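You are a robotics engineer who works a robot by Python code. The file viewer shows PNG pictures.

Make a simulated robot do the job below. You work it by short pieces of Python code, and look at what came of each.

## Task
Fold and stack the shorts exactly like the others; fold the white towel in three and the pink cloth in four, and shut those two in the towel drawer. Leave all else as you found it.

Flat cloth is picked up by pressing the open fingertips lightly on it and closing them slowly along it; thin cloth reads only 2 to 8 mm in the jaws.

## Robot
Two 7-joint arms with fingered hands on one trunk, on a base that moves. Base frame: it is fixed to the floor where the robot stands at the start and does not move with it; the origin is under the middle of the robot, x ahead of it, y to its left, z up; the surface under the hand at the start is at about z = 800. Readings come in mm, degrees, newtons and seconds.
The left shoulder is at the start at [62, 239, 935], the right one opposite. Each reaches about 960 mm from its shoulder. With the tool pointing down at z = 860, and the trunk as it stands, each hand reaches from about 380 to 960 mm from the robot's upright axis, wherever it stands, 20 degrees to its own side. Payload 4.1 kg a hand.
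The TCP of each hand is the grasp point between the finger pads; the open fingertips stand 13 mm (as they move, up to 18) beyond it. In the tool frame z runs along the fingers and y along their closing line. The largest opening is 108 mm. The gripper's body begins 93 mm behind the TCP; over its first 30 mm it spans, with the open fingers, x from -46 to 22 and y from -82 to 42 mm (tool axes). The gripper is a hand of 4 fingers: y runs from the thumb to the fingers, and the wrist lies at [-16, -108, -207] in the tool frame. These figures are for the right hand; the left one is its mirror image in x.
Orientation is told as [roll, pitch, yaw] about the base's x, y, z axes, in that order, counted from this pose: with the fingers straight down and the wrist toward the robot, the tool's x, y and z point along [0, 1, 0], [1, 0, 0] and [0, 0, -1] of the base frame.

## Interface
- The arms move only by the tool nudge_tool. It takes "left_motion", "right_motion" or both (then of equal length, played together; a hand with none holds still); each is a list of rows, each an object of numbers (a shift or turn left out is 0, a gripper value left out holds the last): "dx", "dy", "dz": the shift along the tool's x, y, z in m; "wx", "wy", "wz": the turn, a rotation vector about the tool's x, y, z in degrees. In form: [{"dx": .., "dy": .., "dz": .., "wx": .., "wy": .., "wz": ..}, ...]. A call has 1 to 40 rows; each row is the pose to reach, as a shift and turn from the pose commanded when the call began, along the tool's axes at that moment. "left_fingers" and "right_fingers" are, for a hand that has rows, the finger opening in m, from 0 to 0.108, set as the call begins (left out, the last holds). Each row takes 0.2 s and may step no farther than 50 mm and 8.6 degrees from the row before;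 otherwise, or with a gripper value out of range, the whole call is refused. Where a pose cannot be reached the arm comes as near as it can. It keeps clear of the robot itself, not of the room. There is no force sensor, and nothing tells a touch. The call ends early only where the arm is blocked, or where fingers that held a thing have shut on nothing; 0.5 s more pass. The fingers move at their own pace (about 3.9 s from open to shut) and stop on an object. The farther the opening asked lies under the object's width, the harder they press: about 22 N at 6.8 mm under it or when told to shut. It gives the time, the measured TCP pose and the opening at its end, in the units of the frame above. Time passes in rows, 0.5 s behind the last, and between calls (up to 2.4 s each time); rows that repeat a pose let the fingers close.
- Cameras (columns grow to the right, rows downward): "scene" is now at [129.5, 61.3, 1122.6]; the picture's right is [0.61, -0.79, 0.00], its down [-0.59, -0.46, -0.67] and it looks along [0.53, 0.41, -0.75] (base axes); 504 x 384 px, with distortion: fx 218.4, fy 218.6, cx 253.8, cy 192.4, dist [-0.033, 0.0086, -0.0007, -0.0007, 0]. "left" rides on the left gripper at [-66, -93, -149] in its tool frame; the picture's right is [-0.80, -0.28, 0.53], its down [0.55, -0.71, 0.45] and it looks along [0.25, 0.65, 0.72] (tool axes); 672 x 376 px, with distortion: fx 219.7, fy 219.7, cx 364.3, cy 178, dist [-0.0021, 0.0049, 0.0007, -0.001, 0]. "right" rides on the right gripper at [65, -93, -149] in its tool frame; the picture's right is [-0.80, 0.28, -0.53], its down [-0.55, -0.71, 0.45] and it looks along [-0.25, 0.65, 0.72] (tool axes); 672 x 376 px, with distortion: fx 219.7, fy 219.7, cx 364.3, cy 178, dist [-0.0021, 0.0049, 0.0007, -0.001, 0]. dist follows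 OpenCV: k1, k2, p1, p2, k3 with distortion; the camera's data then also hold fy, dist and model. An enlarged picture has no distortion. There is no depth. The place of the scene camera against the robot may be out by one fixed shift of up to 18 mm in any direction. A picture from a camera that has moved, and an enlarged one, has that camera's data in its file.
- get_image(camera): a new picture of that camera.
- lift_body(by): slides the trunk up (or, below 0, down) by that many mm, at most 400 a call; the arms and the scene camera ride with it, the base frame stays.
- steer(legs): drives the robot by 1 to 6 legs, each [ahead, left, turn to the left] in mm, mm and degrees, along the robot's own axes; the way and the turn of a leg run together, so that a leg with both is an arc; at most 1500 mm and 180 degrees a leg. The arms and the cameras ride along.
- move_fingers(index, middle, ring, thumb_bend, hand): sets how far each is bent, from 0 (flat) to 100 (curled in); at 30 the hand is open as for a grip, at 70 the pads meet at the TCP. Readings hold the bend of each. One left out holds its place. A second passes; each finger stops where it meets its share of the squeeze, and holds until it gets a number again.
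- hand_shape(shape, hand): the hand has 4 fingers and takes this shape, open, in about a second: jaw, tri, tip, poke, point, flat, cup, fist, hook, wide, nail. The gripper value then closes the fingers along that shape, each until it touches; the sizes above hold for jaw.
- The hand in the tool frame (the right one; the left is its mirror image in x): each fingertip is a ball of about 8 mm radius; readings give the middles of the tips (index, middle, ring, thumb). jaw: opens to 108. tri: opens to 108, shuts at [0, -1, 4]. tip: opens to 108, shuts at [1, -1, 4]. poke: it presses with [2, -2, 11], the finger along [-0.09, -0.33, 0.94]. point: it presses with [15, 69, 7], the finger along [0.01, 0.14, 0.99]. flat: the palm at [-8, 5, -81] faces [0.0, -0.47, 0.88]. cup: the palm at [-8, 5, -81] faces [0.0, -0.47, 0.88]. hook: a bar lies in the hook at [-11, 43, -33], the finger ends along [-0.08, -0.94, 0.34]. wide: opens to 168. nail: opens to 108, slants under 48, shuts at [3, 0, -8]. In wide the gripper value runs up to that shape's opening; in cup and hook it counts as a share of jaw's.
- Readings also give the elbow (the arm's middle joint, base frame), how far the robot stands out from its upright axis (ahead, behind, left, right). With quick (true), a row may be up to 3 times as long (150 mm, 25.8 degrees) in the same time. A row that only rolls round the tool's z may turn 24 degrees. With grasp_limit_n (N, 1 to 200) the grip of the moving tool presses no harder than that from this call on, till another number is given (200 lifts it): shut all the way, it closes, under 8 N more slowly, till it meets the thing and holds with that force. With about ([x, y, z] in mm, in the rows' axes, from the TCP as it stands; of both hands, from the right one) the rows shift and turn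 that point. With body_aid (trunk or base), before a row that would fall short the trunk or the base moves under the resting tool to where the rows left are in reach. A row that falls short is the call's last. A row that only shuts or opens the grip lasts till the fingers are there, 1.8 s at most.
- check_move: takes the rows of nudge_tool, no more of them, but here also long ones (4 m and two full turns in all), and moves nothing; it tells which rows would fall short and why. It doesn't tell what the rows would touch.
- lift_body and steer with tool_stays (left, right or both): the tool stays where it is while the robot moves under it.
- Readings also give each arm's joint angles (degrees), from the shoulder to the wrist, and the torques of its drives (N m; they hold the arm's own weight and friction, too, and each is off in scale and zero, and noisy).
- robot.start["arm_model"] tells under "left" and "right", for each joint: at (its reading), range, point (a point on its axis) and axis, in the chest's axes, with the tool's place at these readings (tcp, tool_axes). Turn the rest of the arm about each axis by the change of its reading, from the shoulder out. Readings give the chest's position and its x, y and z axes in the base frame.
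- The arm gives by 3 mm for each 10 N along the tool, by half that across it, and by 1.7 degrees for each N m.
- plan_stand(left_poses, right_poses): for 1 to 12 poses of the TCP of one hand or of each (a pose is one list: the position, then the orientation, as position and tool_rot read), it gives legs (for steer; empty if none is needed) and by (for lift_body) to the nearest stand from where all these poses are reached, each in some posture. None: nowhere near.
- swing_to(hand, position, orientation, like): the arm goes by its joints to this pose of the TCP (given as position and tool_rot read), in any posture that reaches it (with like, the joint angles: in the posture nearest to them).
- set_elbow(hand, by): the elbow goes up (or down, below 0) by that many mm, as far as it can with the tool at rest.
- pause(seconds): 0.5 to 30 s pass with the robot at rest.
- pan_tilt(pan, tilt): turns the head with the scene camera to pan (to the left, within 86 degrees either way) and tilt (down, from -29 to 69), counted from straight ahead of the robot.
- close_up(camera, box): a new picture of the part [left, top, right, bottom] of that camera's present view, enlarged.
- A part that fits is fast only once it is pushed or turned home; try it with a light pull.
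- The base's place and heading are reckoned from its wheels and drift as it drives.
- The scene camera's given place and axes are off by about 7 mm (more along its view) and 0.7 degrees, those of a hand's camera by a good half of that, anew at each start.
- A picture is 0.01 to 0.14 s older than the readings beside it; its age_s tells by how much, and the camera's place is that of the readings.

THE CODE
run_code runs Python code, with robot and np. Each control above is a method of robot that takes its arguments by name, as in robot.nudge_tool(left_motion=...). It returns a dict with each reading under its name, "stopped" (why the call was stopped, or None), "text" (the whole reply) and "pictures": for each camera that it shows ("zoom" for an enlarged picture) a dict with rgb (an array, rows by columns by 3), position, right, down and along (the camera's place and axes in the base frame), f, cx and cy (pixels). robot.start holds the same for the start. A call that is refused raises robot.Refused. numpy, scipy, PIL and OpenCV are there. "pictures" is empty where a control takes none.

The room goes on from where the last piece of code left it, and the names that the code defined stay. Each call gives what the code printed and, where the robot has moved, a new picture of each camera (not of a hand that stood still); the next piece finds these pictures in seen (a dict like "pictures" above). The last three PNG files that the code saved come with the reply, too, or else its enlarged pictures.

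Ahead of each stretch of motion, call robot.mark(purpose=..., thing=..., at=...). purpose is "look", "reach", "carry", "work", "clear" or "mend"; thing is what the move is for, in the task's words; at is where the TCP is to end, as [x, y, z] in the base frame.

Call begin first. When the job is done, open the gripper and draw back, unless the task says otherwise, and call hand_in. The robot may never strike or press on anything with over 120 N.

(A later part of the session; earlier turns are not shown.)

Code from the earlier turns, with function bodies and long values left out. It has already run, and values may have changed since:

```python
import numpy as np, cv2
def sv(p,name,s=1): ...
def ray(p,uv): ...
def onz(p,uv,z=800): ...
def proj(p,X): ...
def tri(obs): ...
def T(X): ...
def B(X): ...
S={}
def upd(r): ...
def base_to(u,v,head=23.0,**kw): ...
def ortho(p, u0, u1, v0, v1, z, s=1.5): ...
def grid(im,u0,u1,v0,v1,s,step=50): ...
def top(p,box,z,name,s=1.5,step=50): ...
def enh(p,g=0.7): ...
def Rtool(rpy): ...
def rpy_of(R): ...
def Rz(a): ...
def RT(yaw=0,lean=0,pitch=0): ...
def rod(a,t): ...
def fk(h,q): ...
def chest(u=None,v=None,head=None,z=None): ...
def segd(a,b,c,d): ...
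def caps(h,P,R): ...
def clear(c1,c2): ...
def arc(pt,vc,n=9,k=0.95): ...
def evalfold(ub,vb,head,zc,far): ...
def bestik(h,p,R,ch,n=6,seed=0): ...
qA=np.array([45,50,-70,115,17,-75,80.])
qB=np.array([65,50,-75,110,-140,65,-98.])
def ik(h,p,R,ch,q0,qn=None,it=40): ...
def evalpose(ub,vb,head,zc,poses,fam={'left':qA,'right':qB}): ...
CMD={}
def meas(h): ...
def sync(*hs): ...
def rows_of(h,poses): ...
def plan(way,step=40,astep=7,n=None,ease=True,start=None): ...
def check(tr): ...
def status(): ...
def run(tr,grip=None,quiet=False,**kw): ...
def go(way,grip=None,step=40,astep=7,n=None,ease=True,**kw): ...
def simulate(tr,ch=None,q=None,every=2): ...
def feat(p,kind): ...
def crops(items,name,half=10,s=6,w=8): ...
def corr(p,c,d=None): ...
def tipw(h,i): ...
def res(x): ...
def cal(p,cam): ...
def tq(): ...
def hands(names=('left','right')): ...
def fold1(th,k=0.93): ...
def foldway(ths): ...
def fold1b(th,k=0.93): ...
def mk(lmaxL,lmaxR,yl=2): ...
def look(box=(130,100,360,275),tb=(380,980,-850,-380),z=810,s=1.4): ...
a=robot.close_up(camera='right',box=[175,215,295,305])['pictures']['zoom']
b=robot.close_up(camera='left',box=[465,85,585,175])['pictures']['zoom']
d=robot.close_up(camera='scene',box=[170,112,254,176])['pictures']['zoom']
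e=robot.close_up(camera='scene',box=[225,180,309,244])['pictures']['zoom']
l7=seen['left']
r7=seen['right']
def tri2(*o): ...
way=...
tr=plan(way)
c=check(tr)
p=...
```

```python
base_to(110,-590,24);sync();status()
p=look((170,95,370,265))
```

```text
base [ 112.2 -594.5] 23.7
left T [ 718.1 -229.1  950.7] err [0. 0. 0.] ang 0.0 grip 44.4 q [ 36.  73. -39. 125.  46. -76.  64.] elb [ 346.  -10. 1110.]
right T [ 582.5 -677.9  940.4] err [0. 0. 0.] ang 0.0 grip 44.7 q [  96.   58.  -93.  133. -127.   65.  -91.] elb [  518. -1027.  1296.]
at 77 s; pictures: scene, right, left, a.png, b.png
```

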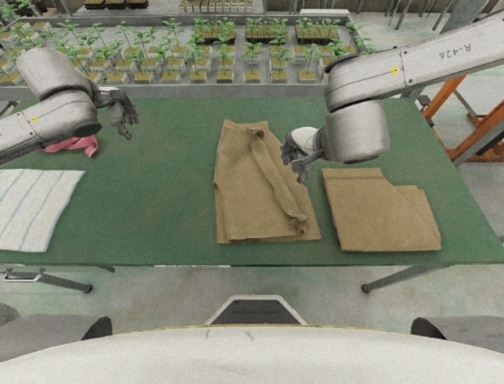

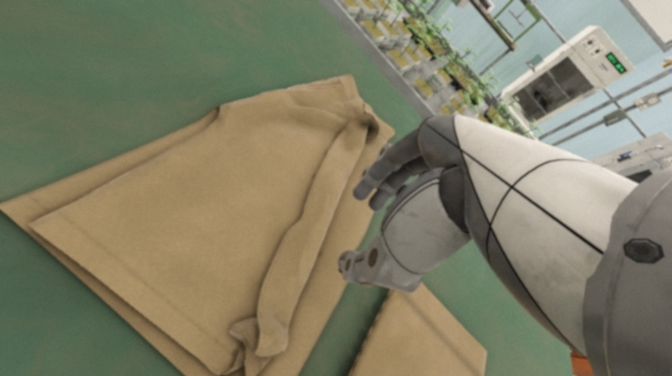

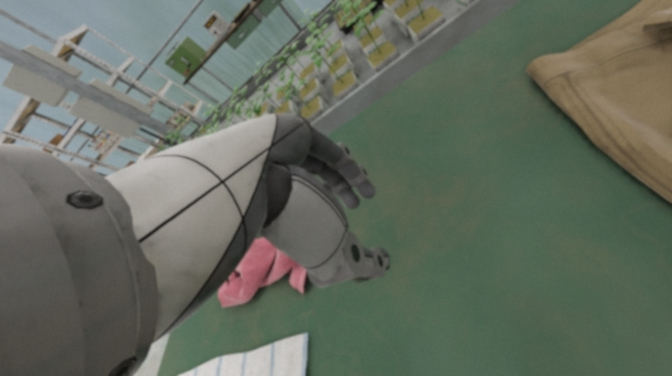

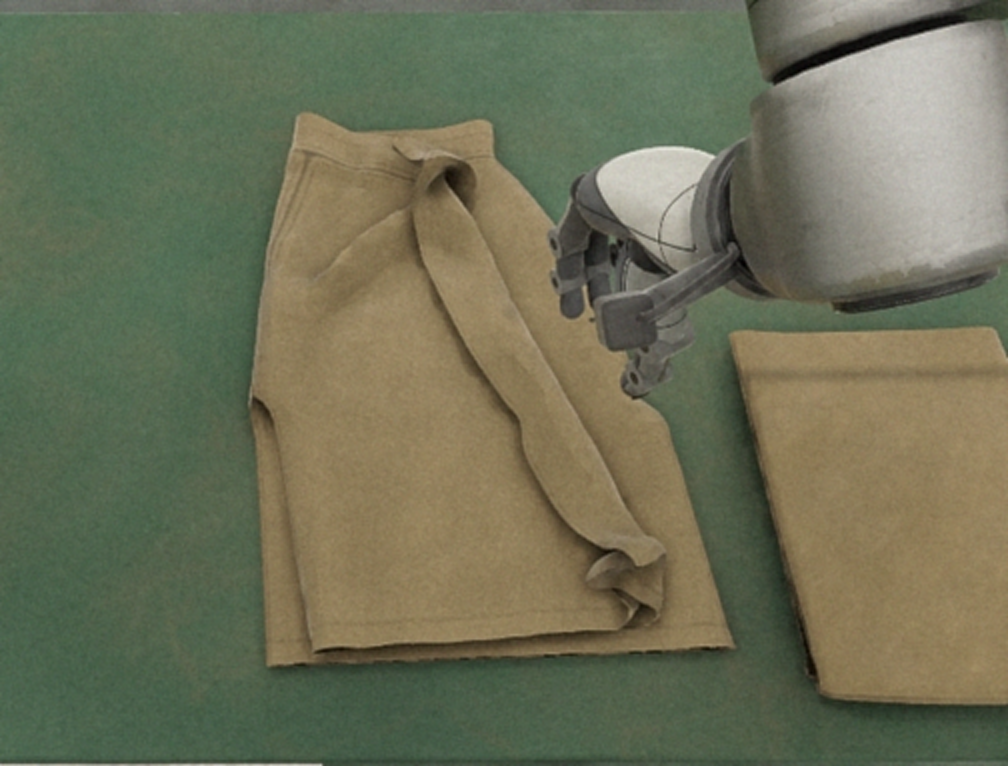

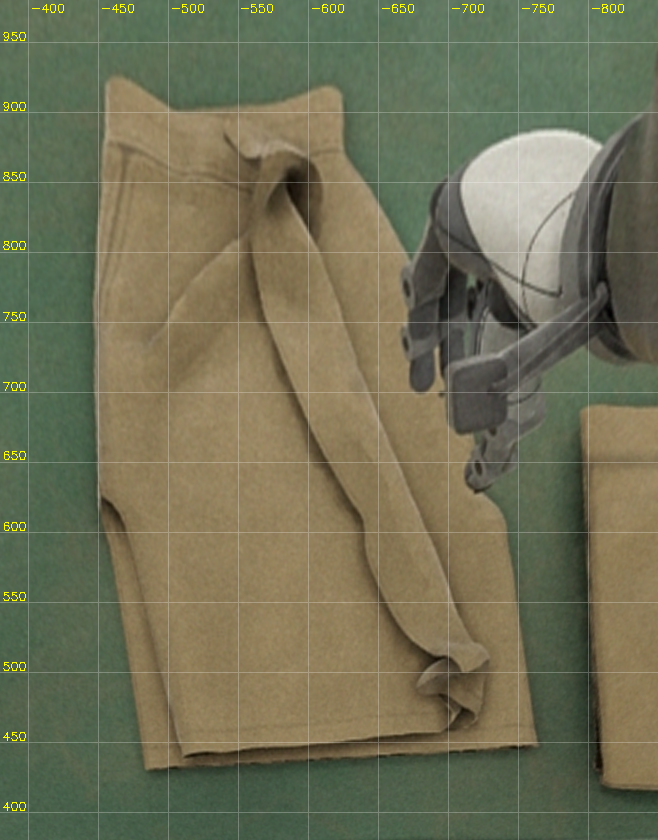

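```python
robot.mark(purpose='mend',thing='shorts',at=B([503,-524,817]).tolist())
way={'left':[(B([590,-440,905]),RT(-40)),(B([512,-548,850]),RT(-65)),(B([512,-548,817]),RT(-65))],
     'right':[(B([530,-700,915]),RT(45)),(B([497,-700,890]),RT(60)),(B([492,-695,880]),RT(62))]}
tr=plan(way);c=check(tr)
if 'every row' in c['text']:
    run(tr,{'left':6,'right':6});tq()
    go({'left':[(B([505,-524,817]),RT(-65))]},step=8)
    p=look((170,95,370,265))
```

```text
check: every row is in reach
left fingertips at the last pose, as now bent (base frame): [[702.0, -331.0, 811.0], [715.0, -317.0, 812.0], [727.0, -305.0, 817.0], [665.0, -281.0, 814.0]]
right fingertips at the last pose, as now bent (base frame): [[720.0, -416.0, 876.0], [737.0, -418.0, 875.0], [754.0, -419.0, 880.0], [725.0, -479.0, 877.0]]
left T [ 512.1 -549.2  817.7] err [ 0.1 -1.2  0.7] ang 0.2 grip 5.2 q [ 10.  15. -36. 140.  30. -99.  -6.] elb [ 271. -276.  814.]
right T [ 493.  -695.3  880.3] err [ 1.  -0.3  0.3] ang 0.4 grip 5.8 q [  92.   64. -106.  138. -134.   34. -126.] elb [  490. -1070.  1278.]
left [9.42, 0.53, 2.56, 5.89, -0.3, 0.64, -0.08] [68.0, 68.0, 67.0, 68.0] [[-8.7, 10.4, 3.7], [8.9, 10.0, 3.8], [27.1, 10.7, 0.5], [-0.2, -12.6, 3.3]]
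right [18.68, 4.39, 7.88, 1.12, 0.24, -0.6, -0.12] [67.0, 68.0, 68.0, 68.0] [[9.3, 10.3, 4.8], [-9.5, 9.5, 4.0], [-25.8, 11.4, 0.1], [0.1, -11.9, 3.6]]
left T [ 505.4 -525.8  817.8] err [ 0.4 -1.8  0.8] ang 0.1 grip 7.0 q [  8.  17. -34. 142.  33. -99.  -7.] elb [ 258. -256.  816.]
right T [ 492.8 -695.5  880.4] err [ 0.8 -0.5  0.4] ang 0.4 grip 5.8 q [  92.   65. -106.  138. -134.   34. -126.] elb [  490. -1070.  1278.]
at 83 s; pictures: scene, right, left, a.png, b.png
```

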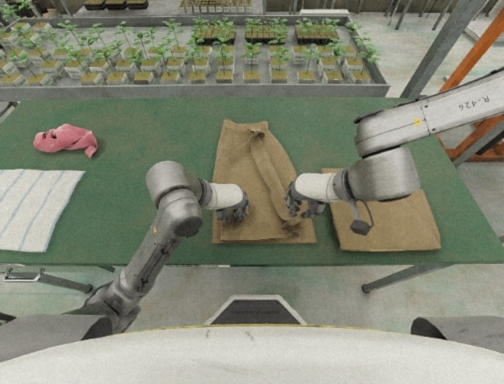

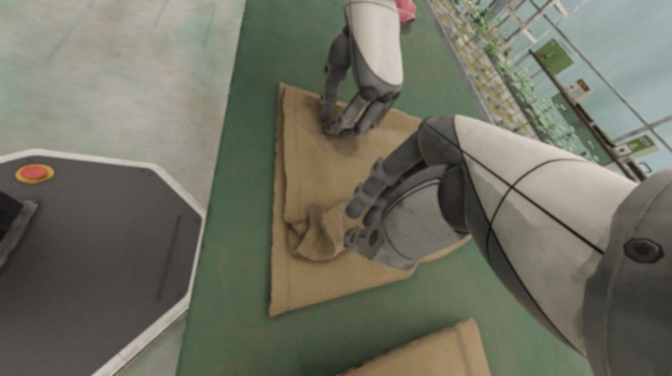

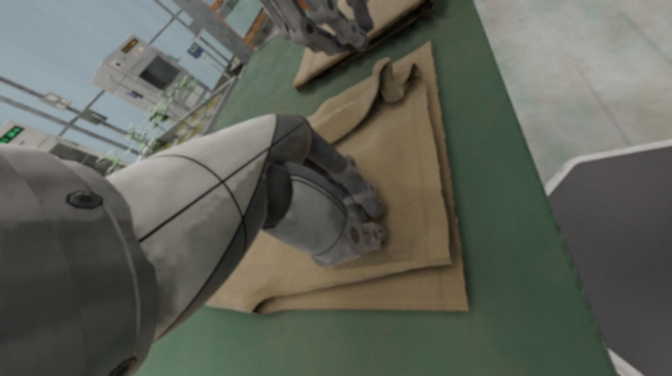

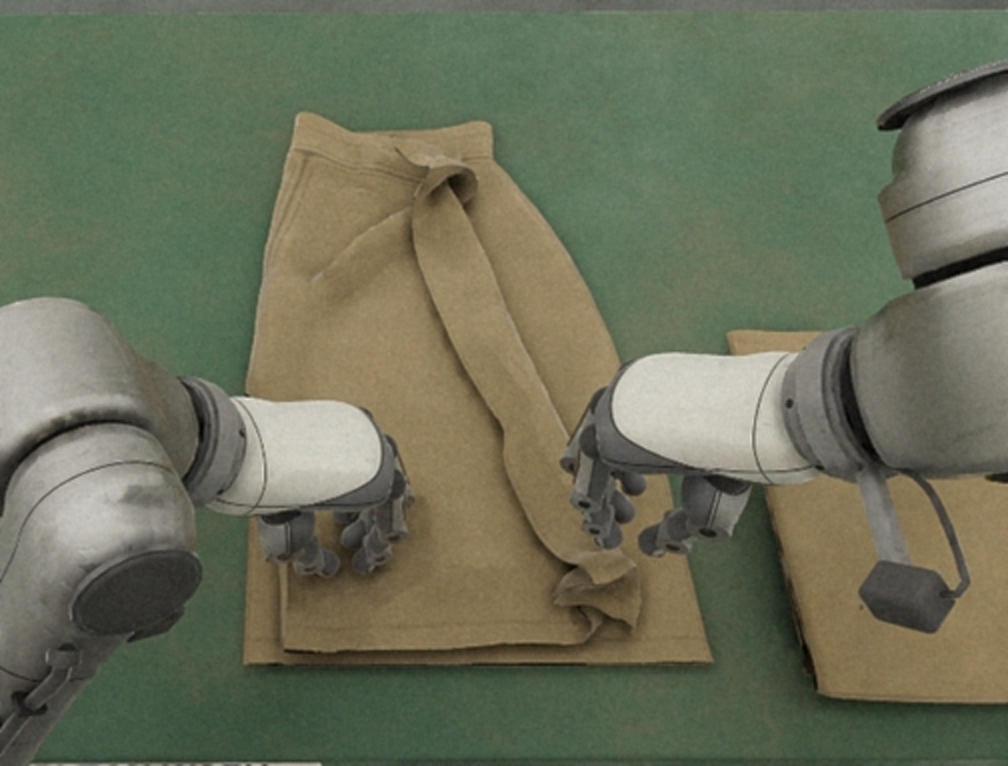

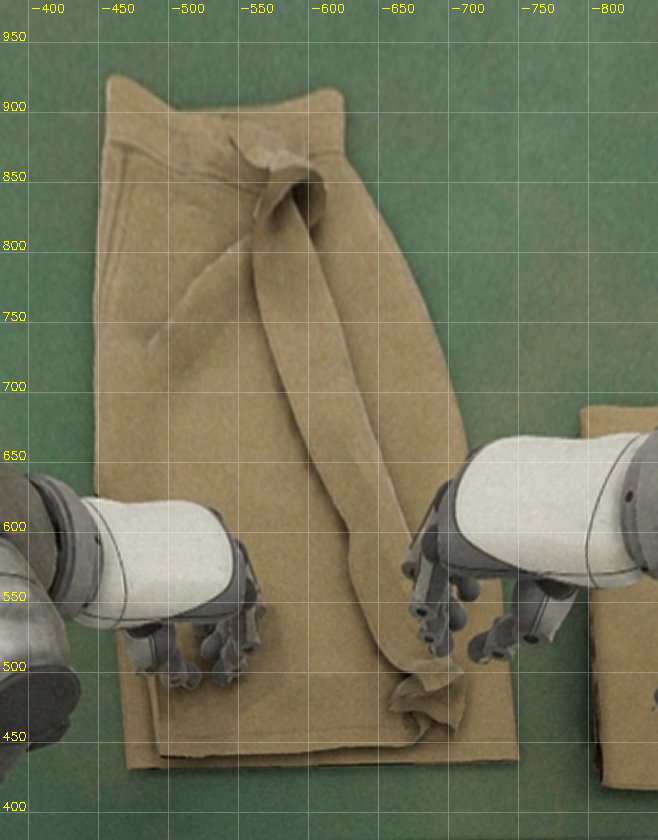

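```python
robot.mark(purpose='mend',thing='shorts',at=B([445,-750,822]).tolist())
hl=(B([505,-524,814.5]),RT(-65))
tr1=plan({'left':[hl,hl],'right':[(B([484,-632,858]),RT(65)),(B([483,-626,819]),RT(68))]},step=30)
c=check(tr1)
if 'every row' in c['text']:
    run(tr1);tq()
    tr=plan({'right':[(B([468,-680,818.5]),RT(68)),(B([447,-742,818.5]),RT(68)),(B([440,-760,826]),RT(68,0,-6))]},step=14);c=check(tr)
    if 'every row' in c['text']:
        run(tr);tq()
    p=look((170,95,370,265))
```

```text
check: every row is in reach
left fingertips at the last pose, as now bent (base frame): [[672.0, -299.0, 810.0], [683.0, -285.0, 810.0], [696.0, -272.0, 813.0], [660.0, -278.0, 811.0]]
right fingertips at the last pose, as now bent (base frame): [[681.0, -377.0, 814.0], [700.0, -377.0, 815.0], [717.0, -376.0, 819.0], [690.0, -399.0, 816.0]]
left T [ 505.2 -525.6  817. ] err [ 0.2 -1.6  2.5] ang 0.2 grip 6.4 q [  8.  17. -34. 142.  33. -98.  -8.] elb [ 257. -256.  816.]
right T [ 483.9 -626.2  819.3] err [ 0.9 -0.2  0.3] ang 0.4 grip 5.8 q [  83.   48. -102.  132. -143.   40. -122.] elb [  548. -1000.  1204.]
left [6.1, 3.0, 2.49, 3.88, -0.48, -0.21, -0.14] [68.0, 68.0, 67.0, 68.0] [[-8.9, 11.2, 4.1], [9.2, 10.1, 3.8], [27.1, 10.7, 0.5], [-1.1, -10.5, 3.2]]
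right [20.32, 5.28, 8.62, 1.85, 0.15, -0.56, -0.1] [67.0, 68.0, 68.0, 68.0] [[9.3, 10.3, 4.8], [-9.5, 9.5, 4.0], [-25.8, 11.4, 0.1], [0.1, -11.9, 3.6]]
check: every row is in reach
right fingertips at the last pose, as now bent (base frame): [[693.0, -518.0, 820.0], [712.0, -518.0, 821.0], [729.0, -516.0, 825.0], [703.0, -540.0, 824.0]]
left T [ 505.  -525.7  817.1] err [ 0.  -1.7  2.6] ang 0.1 grip 6.1 q [  7.  17. -34. 142.  33. -98.  -8.] elb [ 257. -256.  817.]
right T [ 440.5 -760.5  825.7] err [ 0.5 -0.5 -0.3] ang 0.4 grip 7.5 q [  83.   70. -111.  140. -137.   33. -140.] elb [  458. -1111.  1243.]
left [6.17, 2.24, 2.74, 4.06, -0.4, -0.07, -0.21] [68.0, 68.0, 67.0, 67.0] [[-9.3, 10.1, 4.2], [9.5, 11.5, 3.6], [27.1, 10.7, 0.5], [0.2, -11.5, 3.0]]
right [17.52, 5.06, 6.62, 2.63, 0.56, -0.76, -0.18] [69.0, 68.0, 68.0, 67.0] [[9.2, 10.9, 4.0], [-9.5, 9.5, 4.0], [-25.8, 11.4, 0.1], [0.1, -11.9, 3.6]]
at 87 s; pictures: scene, right, a.png, b.png
```

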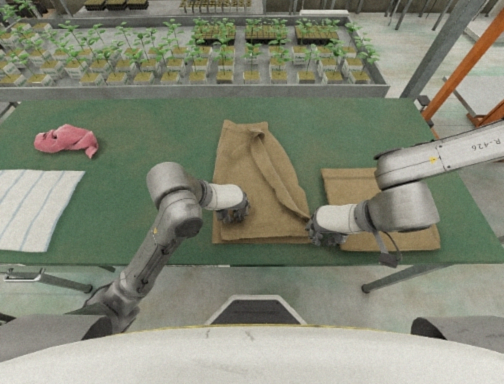

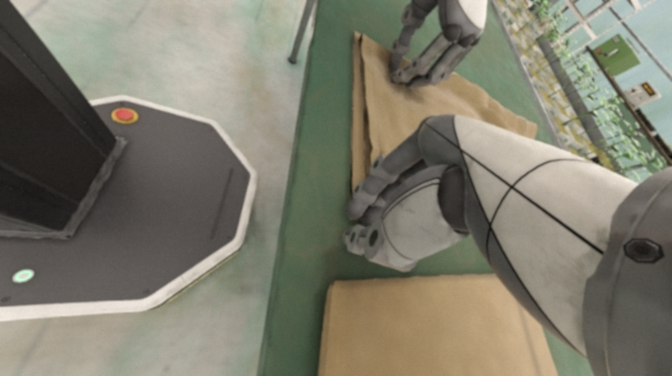

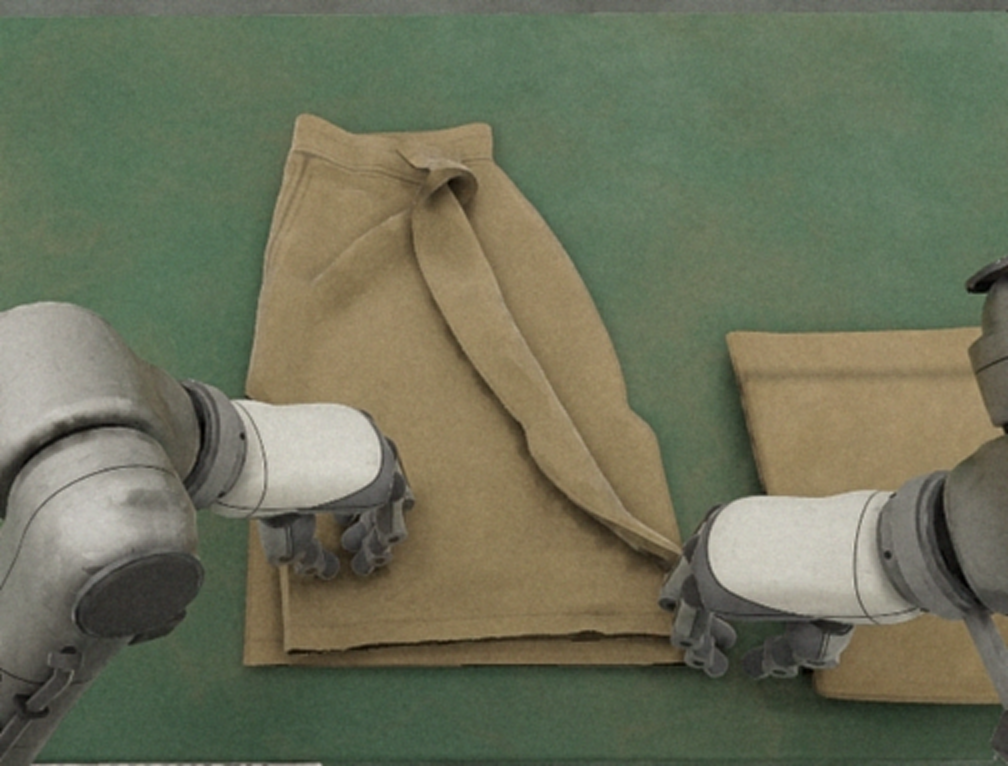

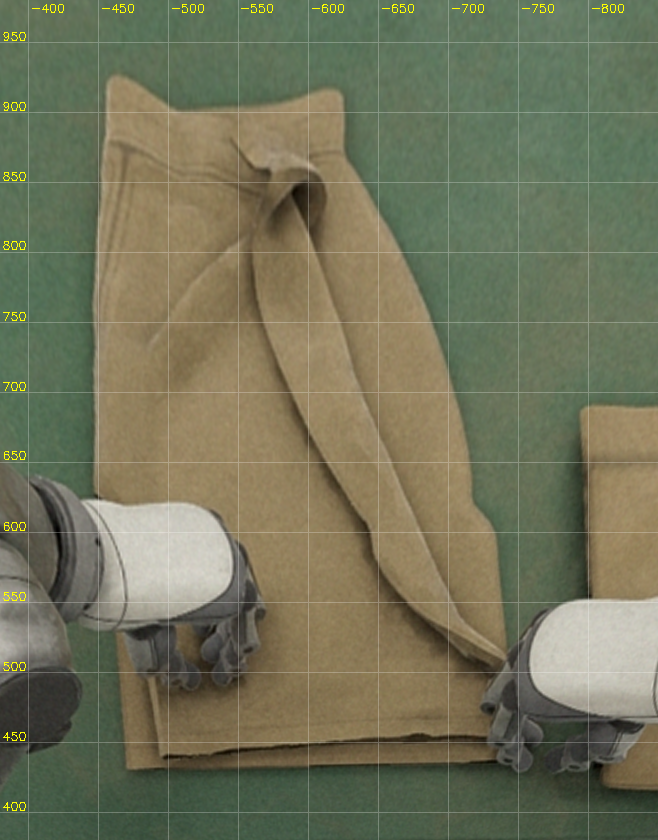

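```python
robot.mark(purpose='mend',thing='shorts',at=B([603,-748,826]).tolist())
tr=plan({'right':[(B([455,-750,858]),RT(68)),(B([560,-640,865]),RT(78)),(B([590,-606,845]),RT(82)),(B([590,-606,819]),RT(82))]},step=35)
c=check(tr)
if 'every row' in c['text']:
    run(tr,quiet=True)
    run(plan({'right':[(B([597,-680,818.5]),RT(82)),(B([602,-730,818.5]),RT(82)),(B([603,-748,828]),RT(82,0,-6)),(B([610,-745,865]),RT(82,0,-3))]},step=16))
    p=look((170,95,370,265))
```

```text
check: every row is in reach
right fingertips at the last pose, as now bent (base frame): [[769.0, -319.0, 815.0], [787.0, -315.0, 815.0], [804.0, -310.0, 819.0], [784.0, -339.0, 816.0]]
left T [ 505.1 -525.5  817.1] err [ 0.1 -1.5  2.6] ang 0.2 grip 7.2 q [  8.  17. -34. 142.  33. -98.  -8.] elb [ 257. -256.  816.]
right T [ 610.2 -745.2  864.5] err [ 0.2 -0.2 -0.5] ang 0.3 grip 7.5 q [ 118.   43. -147.  110. -141.  -16. -123.] elb [ 526. -923. 1392.]
at 93 s; pictures: scene, right, a.png, b.png
```

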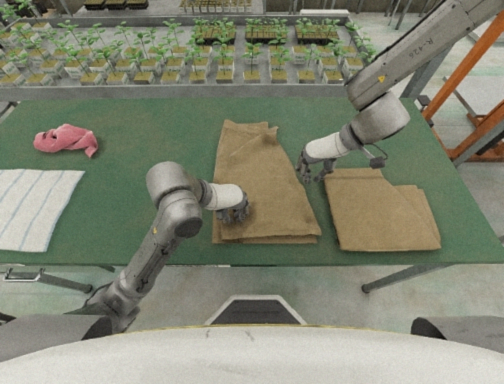

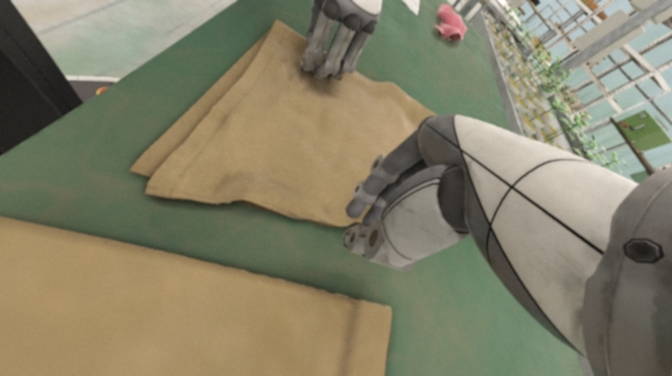

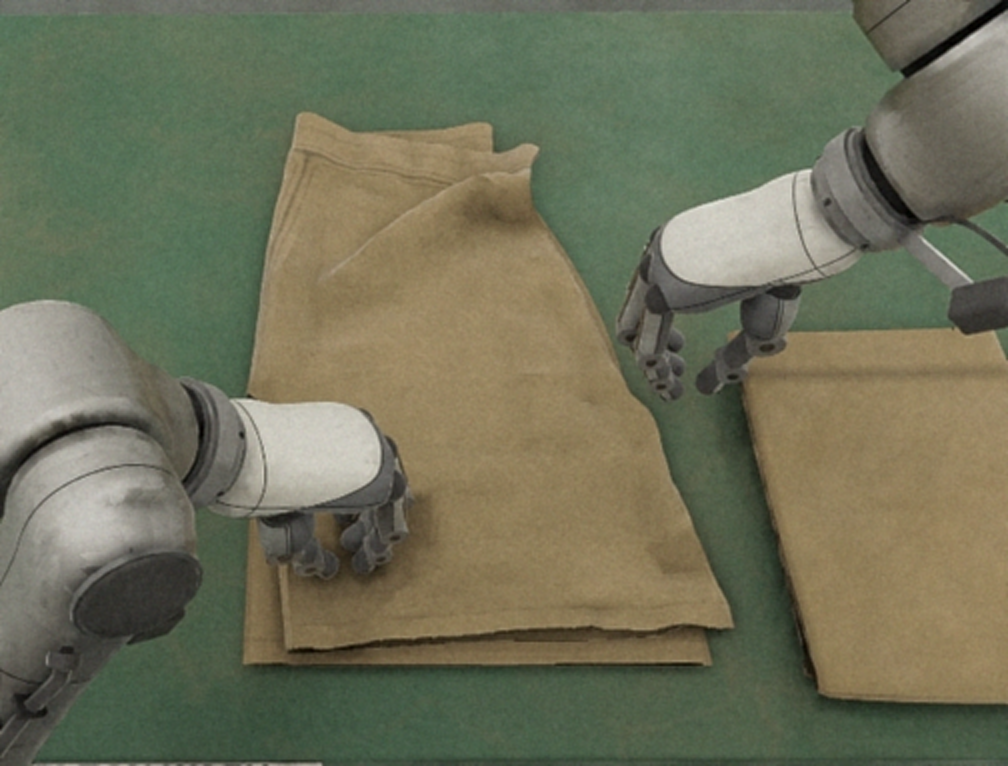

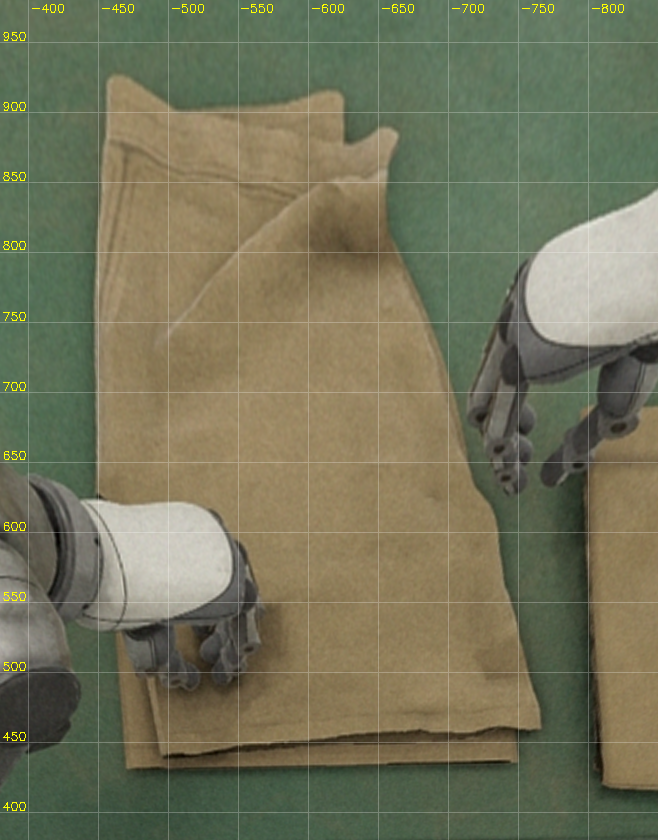

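```python
zm=robot.close_up(camera='scene',box=[310,155,450,262])['pictures']['zoom'];sv(zm,'a.png',2)
top(cal(zm,'scene'),(380,720,-1130,-760),824,'b.png',2.5,20)
for ub,zc in((-40,1180),(-100,1180),(-100,1100)):
  for fam in (qA,qB):
    for pose in ((454,858,55),(704,1100,20)):
        print(ub,zc,pose,evalpose(ub,-940,24,zc,{'left':(B([pose[0],-835,pose[1]]),RT(1,0,pose[2])),'right':(B([pose[0],-1049,pose[1]]),RT(1,0,pose[2]))},{'left':fam,'right':fam}))
for fam in (qA,qB):
    for z in (815,1110): print(evalpose(112,-594,24,1180,{'left':(B([646,-473,z]),RT(1)),'right':(B([646,-687,z]),RT(1))},{'left':fam,'right':fam}))
```

```text
-40 1180 (454, 858, 55) (np.float64(2.463542344133128e-13), np.float64(13.051426405399198), np.float64(85.30007776222095), {'left': array([ 26.9,  39.4, -85.2, 118.4, -62.8, -89.4,  99.9]), 'right': array([ 25.7,  42.4, -84.9, 119.9, -63.6, -88.4, 100.9])})
-40 1180 (704, 1100, 20) (np.float64(3.480078505547153e-13), np.float64(13.051426405398956), np.float64(361.21179378286627), {'left': array([ 73.2,  44.3, -60. , 107.9,  31.1, -83.3,  75.4]), 'right': array([ 71.8,  47.7, -59.1, 110.1,  31.8, -82.2,  74.4])})
-40 1180 (454, 858, 55) (np.float64(128.14203210389053), np.float64(-10.53228926349194), np.float64(71.6427585601977), {'left': array([  94.4,   -1.5, -140.2,  125.8, -158.1,  113. ,   -7.9]), 'right': array([  92.9,    0.4, -141.4,  128.7, -160.2,  113. ,   -7.8])})
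-40 1180 (704, 1100, 20) (np.float64(2.7197643546196604e-13), np.float64(13.051426405399098), np.float64(359.21205620023306), {'left': array([  90.5,   50.9,  -69.8,   93.1, -131.5,   69.9, -110.9]), 'right': array([  89.3,   54.4,  -69.3,   95. , -130.8,   68.7, -112.3])})
-100 1180 (454, 858, 55) (np.float64(5.61727485176029e-13), np.float64(13.051426405399283), np.float64(140.93617974920915), {'left': array([ 32.6,  39.6, -83.5, 112.7, -56.5, -85.6, 103.9]), 'right': array([ 31.3,  42.7, -82.9, 114.2, -57.3, -84.3, 104.8])})
-100 1180 (704, 1100, 20) (np.float64(2.893792704612493e-13), np.float64(13.05142640539907), np.float64(376.78808525318186), {'left': array([ 75.5,  40.3, -60.6,  94.3,  31.9, -75.7,  70.2]), 'right': array([ 74.1,  43.8, -59.9,  96.7,  32.7, -74.9,  69.2])})
-100 1180 (454, 858, 55) (np.float64(47.09726374616909), np.float64(1.8148210955588837), np.float64(139.04925900818495), {'left': array([  98.4,    2. , -142.7,  117.8, -160.8,  113. ,   -9.7]), 'right': array([  97.9,    2.7, -145. ,  119.6, -161.4,  113. ,   -7.4])})
-100 1180 (704, 1100, 20) (np.float64(3.521543011002017e-13), np.float64(13.051426405399724), np.float64(374.75418440034446), {'left': array([  90.7,   46. ,  -70.4,   78.8, -129.9,   63.1, -118.5]), 'right': array([  89.6,   49.6,  -70. ,   81. , -129.1,   62.2, -119.9])})
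-100 1100 (454, 858, 55) (np.float64(2.2617443223428325e-13), np.float64(13.051426405399496), np.float64(140.85426369029938), {'left': array([ 34.5,  40.5, -77.4, 123.9, -50.9, -87.7,  92.3]), 'right': array([ 33. ,  43.8, -76.6, 125.6, -51.5, -86.2,  93.2])})
-100 1100 (704, 1100, 20) (np.float64(3.0166723040965733e-13), np.float64(13.051426405399354), np.float64(375.9061103308976), {'left': array([ 82.5,  41. , -57.7,  92.3,  39. , -79.3,  66.1]), 'right': array([ 81.1,  44.4, -56.9,  94.6,  39.9, -78.7,  65. ])})
-100 1100 (454, 858, 55) (np.float64(49.39359751424348), np.float64(-1.8517846221368615), np.float64(138.65696844149306), {'left': array([ 107.1,   10.9, -135.3,  128.8, -161.9,  113. ,  -16.1]), 'right': array([ 106.9,   11.4, -138.1,  130.8, -162. ,  113. ,  -13.6])})
-100 1100 (704, 1100, 20) (np.float64(2.220489997136463e-13), np.float64(13.05142640539917), np.float64(367.64951198414576), {'left': array([  95.7,   46.5,  -66.7,   74.6, -124.1,   66.9, -125.7]), 'right': array([  94.6,   49.9,  -66.3,   76.8, -123.2,   66.2, -127.2])})
(np.float64(4.242014891934342e-13), np.float64(13.0514264053989), np.float64(238.3154632765963), {'left': array([ 44.6,  45.3, -72.5, 127.7,  17.7, -88.7,  88.1]), 'right': array([ 45.3,  43.5, -73.3, 127.6,  17.5, -90.5,  88.9])})
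(np.float64(4.026628437604226e-13), np.float64(13.051426405399653), np.float64(238.62963805586656), {'left': array([ 82.7,  59. , -59.3, 138.8,  67.1, -97.8,  94.2]), 'right': array([ 84.5,  57.2, -60.6, 138.7,  67.4, -98.6,  96.2])})
(np.float64(2.1326544920278763e-13), np.float64(13.05142640539944), np.float64(238.39711364904628), {'left': array([  67.6,   50. ,  -79.8,  117.3, -142.8,   76.5,  -90.1]), 'right': array([  68.4,   48.1,  -80.3,  117.2, -142.9,   78.1,  -88.9])})
(np.float64(2.8898466710957984e-13), np.float64(13.051426405399397), np.float64(238.7058625990648), {'left': array([  93.7,   61.5,  -64.9,  117.3, -105.9,   87.8, -103.4]), 'right': array([  95. ,   59.4,  -65.5,  117.2, -106. ,   88.7, -101.6])})
at 93 s; pictures: a.png, b.png
```

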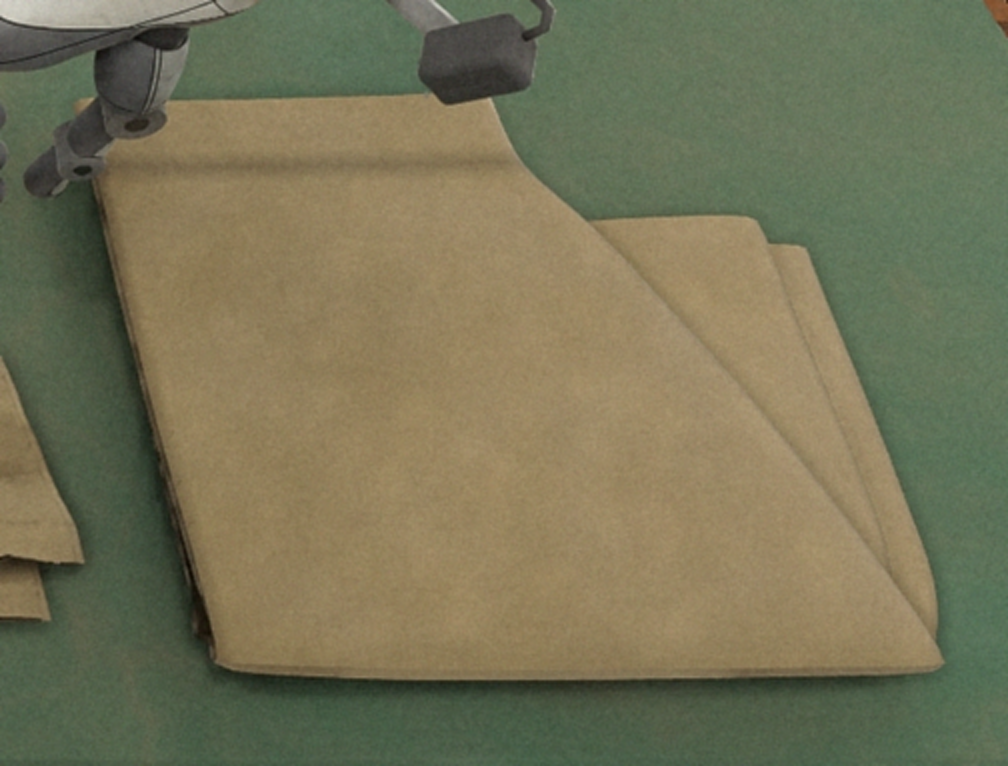

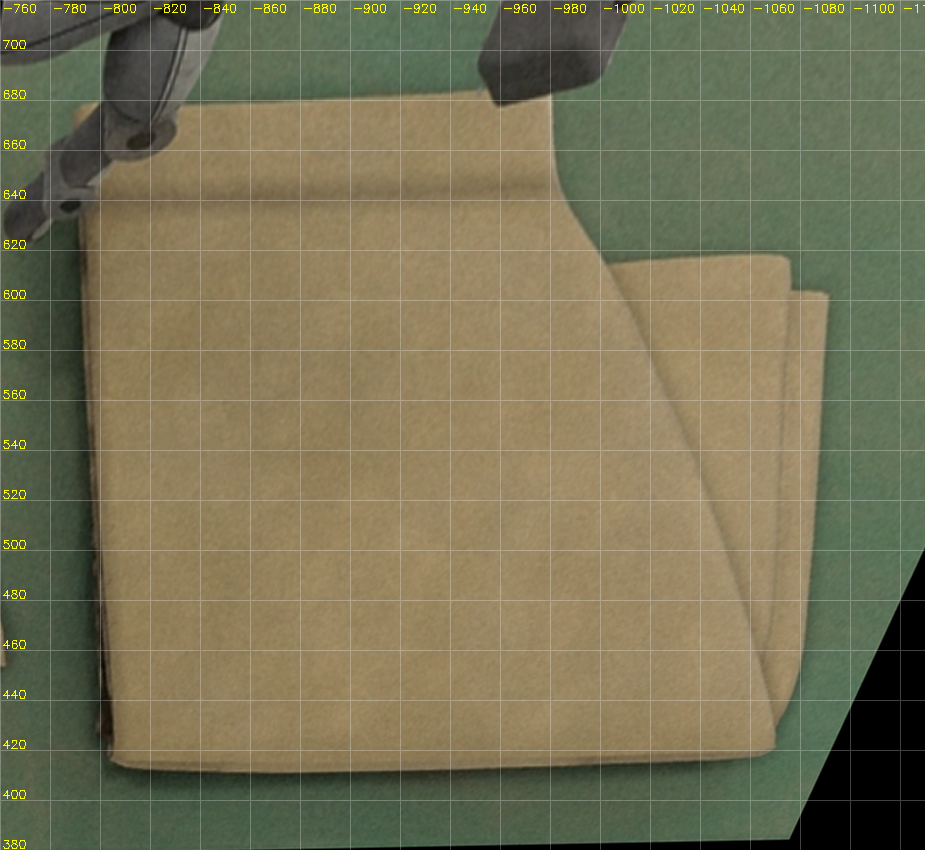

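```python
robot.mark(purpose='reach',thing='shorts',at=B([646,-481,900]).tolist())
go({'left':[(B([515,-520,860]),RT(-62)),(B([560,-470,925]),RT(-45))],'right':[(B([620,-745,905]),RT(76)),(B([635,-745,950]),RT(62))]},grip={'left':72,'right':72})
def swing(h,p,R,like=None):
    kw={} if like is None else {'like':[float(a) for a in like]}
    r=upd(robot.swing_to(hand=h,position=[float(a) for a in p],orientation=[float(a) for a in rpy_of(R)],**kw));CMD[h]=(np.array(p,float),R);return r
def jsim(h,p,R,like):
    ch=chest();q0=np.array(S[h+'_joint angles']);q1,e,_=ik(h,p,R,ch,like);print(h,q0,q1.round(),round(e,1))
    for f in np.linspace(0,1,7):
        t,Rq,pts,_=fk(h,q0+(q1-q0)*f);print('  tcp',T(ch[1]@t+ch[0]).round(),'elbow',T(ch[1]@pts[3]+ch[0]).round(),'wrist',T(ch[1]@pts[5]+ch[0]).round())
    return q1
qLt=jsim('left',B([646,-481,900]),RT(-5,0,1),qA);qRt=jsim('right',B([646,-685,900]),RT(7,0,1),qA)
```

```text
left T [ 560.3 -470.6  925. ] err [ 0.3 -0.6  0. ] ang 0.2 grip 73.4 q [ 105.   66. -134.  144.    9.  -35.   97.] elb [ 462. -110. 1333.]
right T [ 635.  -745.4  949.9] err [ 0.  -0.4 -0.1] ang 0.2 grip 75.1 q [ 130.   51. -147.  117. -142.   -8. -103.] elb [ 471. -951. 1452.]
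left [ 105.1   66.2 -134.5  144.2    8.7  -35.2   97. ] [ 53.  50. -69. 136.  28. -92.  87.] 0.0
  tcp [ 558. -472.  927.] elbow [ 464. -112. 1333.] wrist [ 493. -384. 1133.]
  tcp [ 582. -494.  921.] elbow [ 484. -116. 1293.] wrist [ 499. -408. 1122.]
  tcp [ 602. -510.  918.] elbow [ 497. -119. 1249.] wrist [ 504. -430. 1114.]
  tcp [ 620. -519.  916.] elbow [ 503. -121. 1203.] wrist [ 510. -447. 1109.]
  tcp [ 633. -518.  913.] elbow [ 501. -122. 1154.] wrist [ 516. -458. 1107.]
  tcp [ 643. -505.  909.] elbow [ 492. -123. 1106.] wrist [ 525. -461. 1106.]
  tcp [ 646. -481.  900.] elbow [ 474. -123. 1058.] wrist [ 536. -455. 1105.]
right [ 129.7   50.9 -146.9  116.6 -142.3   -8.3 -103.1] [ 54.  48. -70. 136.  28. -92.  87.] 0.0
  tcp [ 633. -747.  952.] elbow [ 473. -953. 1451.] wrist [ 596. -851. 1158.]
  tcp [ 520. -584.  999.] elbow [ 512. -964. 1391.] wrist [ 551. -786. 1114.]
  tcp [ 531. -498. 1116.] elbow [ 538. -978. 1324.] wrist [ 515. -732. 1103.]
  tcp [ 629. -510. 1170.] elbow [ 548. -994. 1255.] wrist [ 500. -697. 1113.]
  tcp [ 712. -574. 1115.] elbow [  544. -1012.  1185.] wrist [ 506. -684. 1125.]
  tcp [ 715. -638. 1002.] elbow [  524. -1030.  1117.] wrist [ 523. -692. 1124.]
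  tcp [ 646. -685.  900.] elbow [  490. -1049.  1055.] wrist [ 537. -715. 1105.]
at 97 s; pictures: scene, right, left
```

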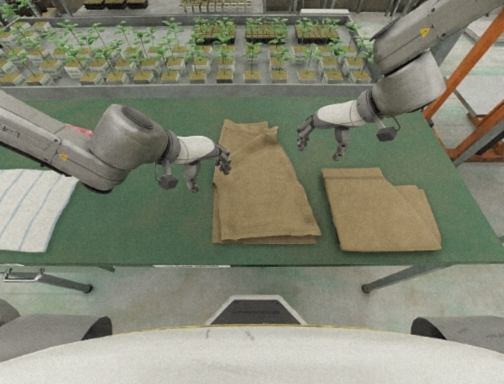

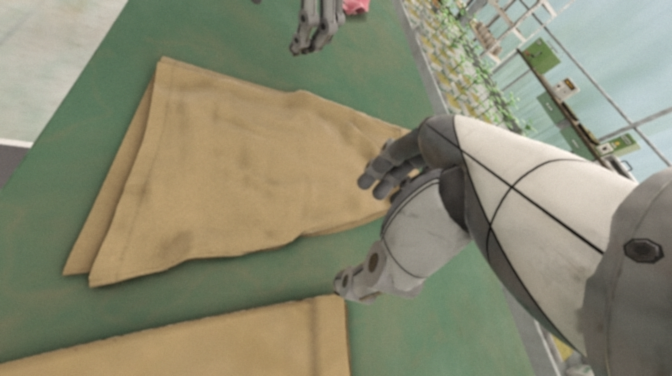

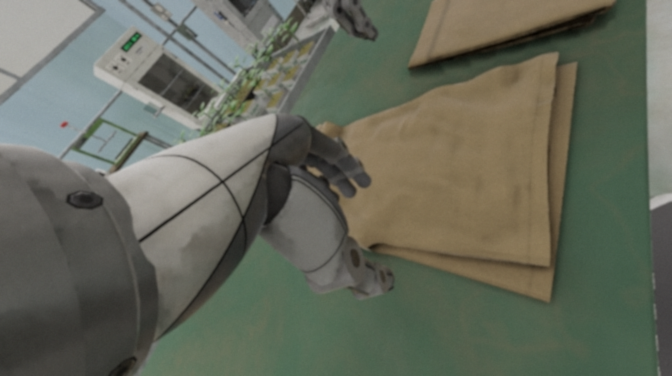

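```python
def track(h,poses,ch,q0,qn,it=12):
    q=np.array(q0,float);E=[]
    for i,(p,R) in enumerate(poses):
        q,e,P=ik(h,p,R,ch,q,qn,it=30 if i==0 else it);E.append(e)
    return q,max(E),P
for ub in(-60,-150,-230):
  for zc in(1080,1180,1280):
    out=[]
    for pit in(35,45,55):
        ch=chest(ub,-940,24,zc)
        ps=[(B([704+(454-704)*f,-1049,1100+(858-1100)*f]),RT(1,0,20+(pit-20)*f)) for f in np.linspace(0,1,6)]
        q,e,P=track('right',ps,ch,qB,qB);out.append((pit,round(float(e)),q.round().astype(int).tolist()))
    print(ub,zc,out)
```

```text
-60 1080 [(35, 29, [90, 46, -99, 142, -162, 108, -60]), (45, 39, [104, 28, -122, 142, -162, 113, -33]), (55, 107, [105, 13, -132, 140, -162, 113, -17])]
-60 1180 [(35, 55, [94, 28, -124, 135, -162, 109, -36]), (45, 70, [98, 9, -138, 129, -162, 113, -14]), (55, 85, [96, -2, -145, 124, -156, 113, -3])]
-60 1280 [(35, 72, [90, 9, -140, 119, -162, 106, -16]), (45, 84, [88, 0, -145, 113, -162, 113, -8]), (55, 90, [83, -5, -145, 108, -162, 113, -5])]
-150 1080 [(35, 42, [81, 53, -87, 132, -162, 91, -75]), (45, 82, [95, 44, -110, 134, -162, 101, -55]), (55, 89, [108, 22, -134, 128, -162, 113, -25])]
-150 1180 [(35, 80, [87, 41, -110, 125, -162, 92, -55]), (45, 88, [100, 20, -135, 120, -162, 104, -25]), (55, 95, [100, 6, -145, 114, -162, 113, -10])]
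-150 1280 [(35, 82, [90, 19, -134, 110, -162, 92, -28]), (45, 80, [91, 4, -145, 104, -162, 101, -11]), (55, 102, [87, 0, -145, 98, -162, 111, -9])]
-230 1080 [(35, 36, [79, 52, -83, 118, -162, 78, -81]), (45, 92, [90, 48, -102, 121, -162, 87, -63]), (55, 93, [104, 32, -127, 119, -162, 99, -38])]
-230 1180 [(35, 79, [82, 44, -102, 112, -162, 78, -63]), (45, 83, [96, 28, -128, 110, -162, 90, -36]), (55, 108, [101, 9, -145, 103, -162, 100, -13])]
-230 1280 [(35, 77, [87, 26, -126, 99, -162, 79, -38]), (45, 89, [92, 7, -145, 93, -162, 88, -14]), (55, 95, [88, 3, -145, 87, -162, 98, -11])]
at 97 s; pictures: none, as the robot has not moved
```

```python
robot.mark(purpose='reach',thing='shorts',at=B([646,-690,910]).tolist())
try:
    r=swing('right',B([646,-690,910]),RT(7,0,1),qRt);status();print(S['time_s'])
except robot.Refused as e: print('refused',e)
```

```text
left T [ 560.3 -470.5  924.9] err [ 0.3 -0.5 -0.1] ang 0.2 grip 73.4 q [ 105.   66. -134.  144.    9.  -35.   97.] elb [ 462. -110. 1333.]
right T [ 645.7 -689.9  909.8] err [-0.3  0.1 -0.2] ang 0.2 grip 75.4 q [ 53.  48. -67. 138.  29. -94.  85.] elb [  483. -1050.  1051.]
100.5
at 101 s; pictures: scene, right
```

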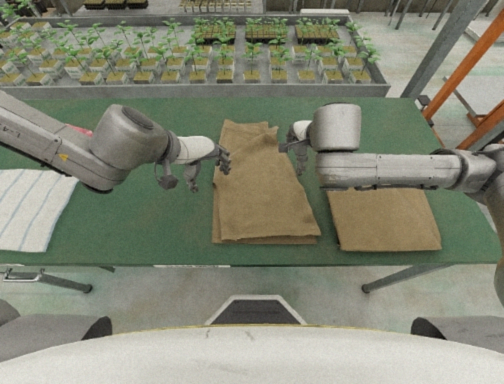

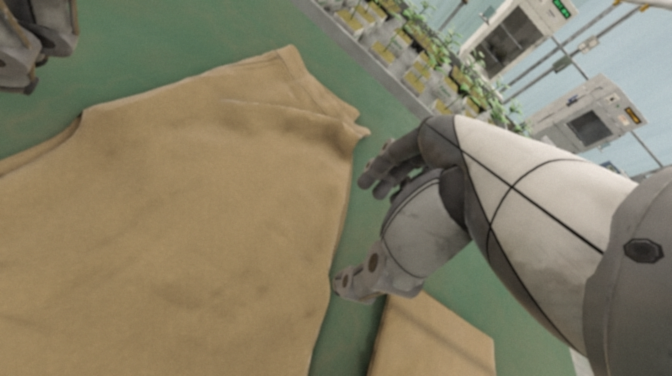

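```python
top(cal(seen['right'],'right'),(540,940,-780,-410),809,'a.png',2,20)
robot.mark(purpose='reach',thing='shorts',at=B([646,-481,813]).tolist())
way={'left':[(B([640,-478,875]),RT(-8,0,1)),(B([646,-481,845]),RT(-5,0,1)),(B([646,-481,818]),RT(-5,0,1))],
     'right':[(B([647,-687,870]),RT(7,0,1)),(B([647,-685,845]),RT(7,0,1)),(B([647,-685,818]),RT(7,0,1))]}
tr=plan(way,step=30);c=check(tr)
if 'every row' in c['text']:
    run(tr);tq();hands()
```

```text
check: every row is in reach
left fingertips at the last pose, as now bent (base frame): [[827.0, -185.0, 814.0], [821.0, -167.0, 814.0], [816.0, -151.0, 819.0], [740.0, -199.0, 814.0]]
right fingertips at the last pose, as now bent (base frame): [[897.0, -348.0, 814.0], [906.0, -365.0, 815.0], [915.0, -379.0, 819.0], [828.0, -404.0, 814.0]]
left T [ 646.3 -481.2  818.1] err [ 0.3 -0.2  0.1] ang 0.2 grip 73.9 q [  90.   47. -126.  130.   16.  -64.  129.] elb [ 542. -187. 1234.]
right T [ 646.4 -685.6  817.9] err [-0.6 -0.6 -0.1] ang 0.2 grip 48.4 q [ 46.  46. -74. 129.  16. -86.  85.] elb [  459. -1045.  1003.]
left [20.07, 6.37, 6.18, 1.05, -0.73, -0.32, -0.11] [43.0, 43.0, 43.0, 42.0] [[-8.5, 42.9, 3.0], [9.9, 43.3, 3.7], [28.1, 44.2, 0.1], [4.9, -44.3, 3.3]]
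right [18.84, 6.58, 9.04, 4.48, -1.74, -0.1, -0.16] [53.0, 52.0, 55.0, 52.0] [[8.0, 31.1, 4.5], [-10.5, 32.4, 3.6], [-27.0, 27.8, 0.2], [-2.5, -31.9, 3.3]]
at 104 s; pictures: scene, right, left, a.png, h.png
```

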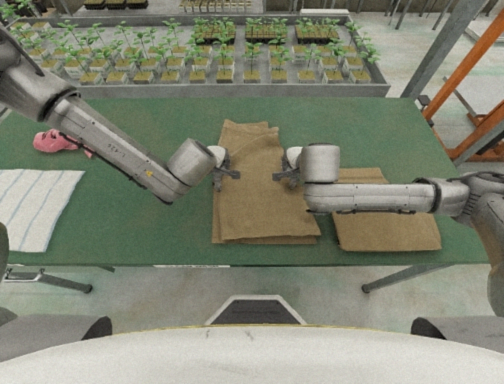

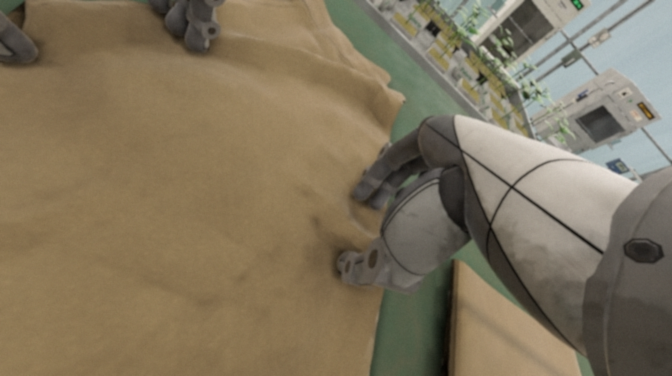

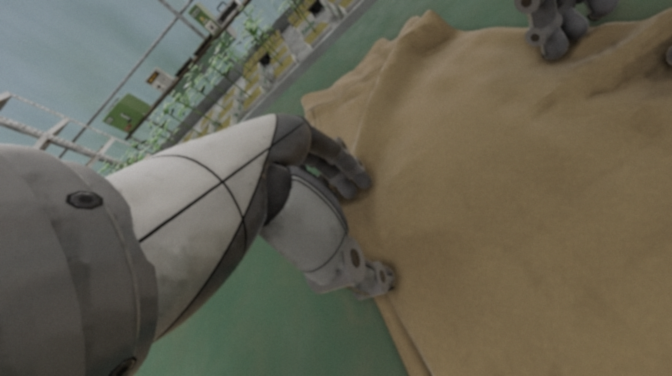

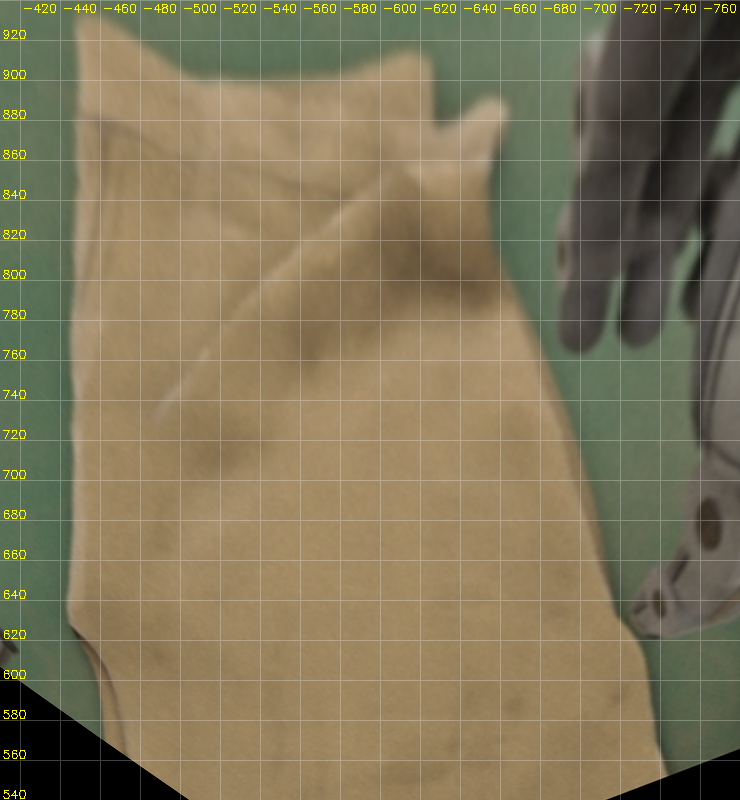

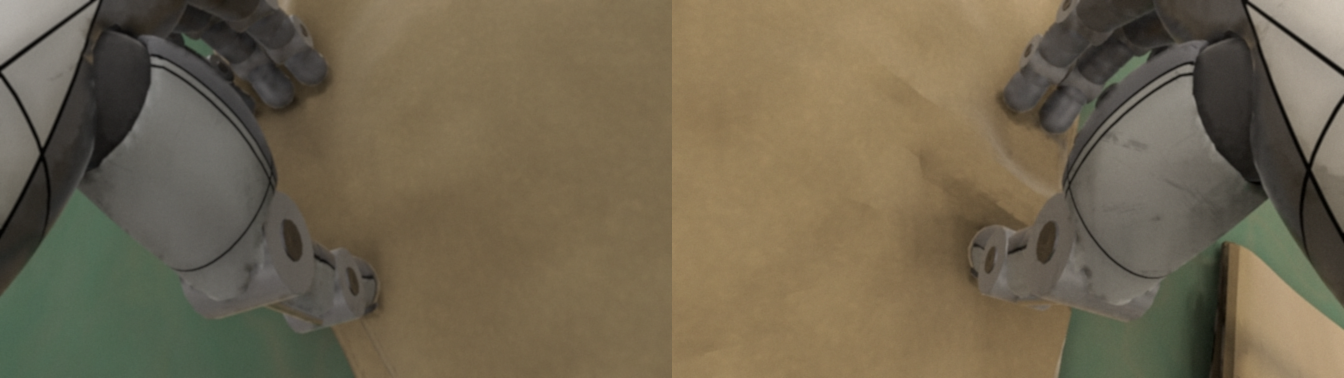

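```python
robot.mark(purpose='reach',thing='shorts',at=B([647,-685,818]).tolist())
r=run({'right':[CMD['right']]*7},{'right':72});tq();hands();
```

```text
left T [ 646.3 -480.9  817.9] err [ 0.3  0.1 -0.1] ang 0.1 grip 54.2 q [  90.   47. -126.  130.   17.  -64.  129.] elb [ 542. -187. 1234.]
right T [ 646.3 -685.5  817.9] err [-0.7 -0.5 -0.1] ang 0.2 grip 42.0 q [ 46.  46. -74. 129.  16. -86.  85.] elb [  459. -1045.  1003.]
left [20.88, 5.93, 6.61, 1.26, -0.84, -0.31, -0.11] [50.0, 50.0, 54.0, 51.0] [[-9.1, 34.7, 3.2], [10.0, 34.1, 3.3], [27.1, 29.8, 0.3], [4.0, -36.3, 3.3]]
right [18.87, 6.67, 8.97, 4.44, -1.71, -0.09, -0.15] [55.0, 55.0, 59.0, 54.0] [[7.8, 28.2, 3.3], [-9.7, 27.8, 4.9], [-26.9, 23.3, 0.1], [-3.0, -31.1, 3.1]]
at 106 s; pictures: scene, right, left, h.png
```

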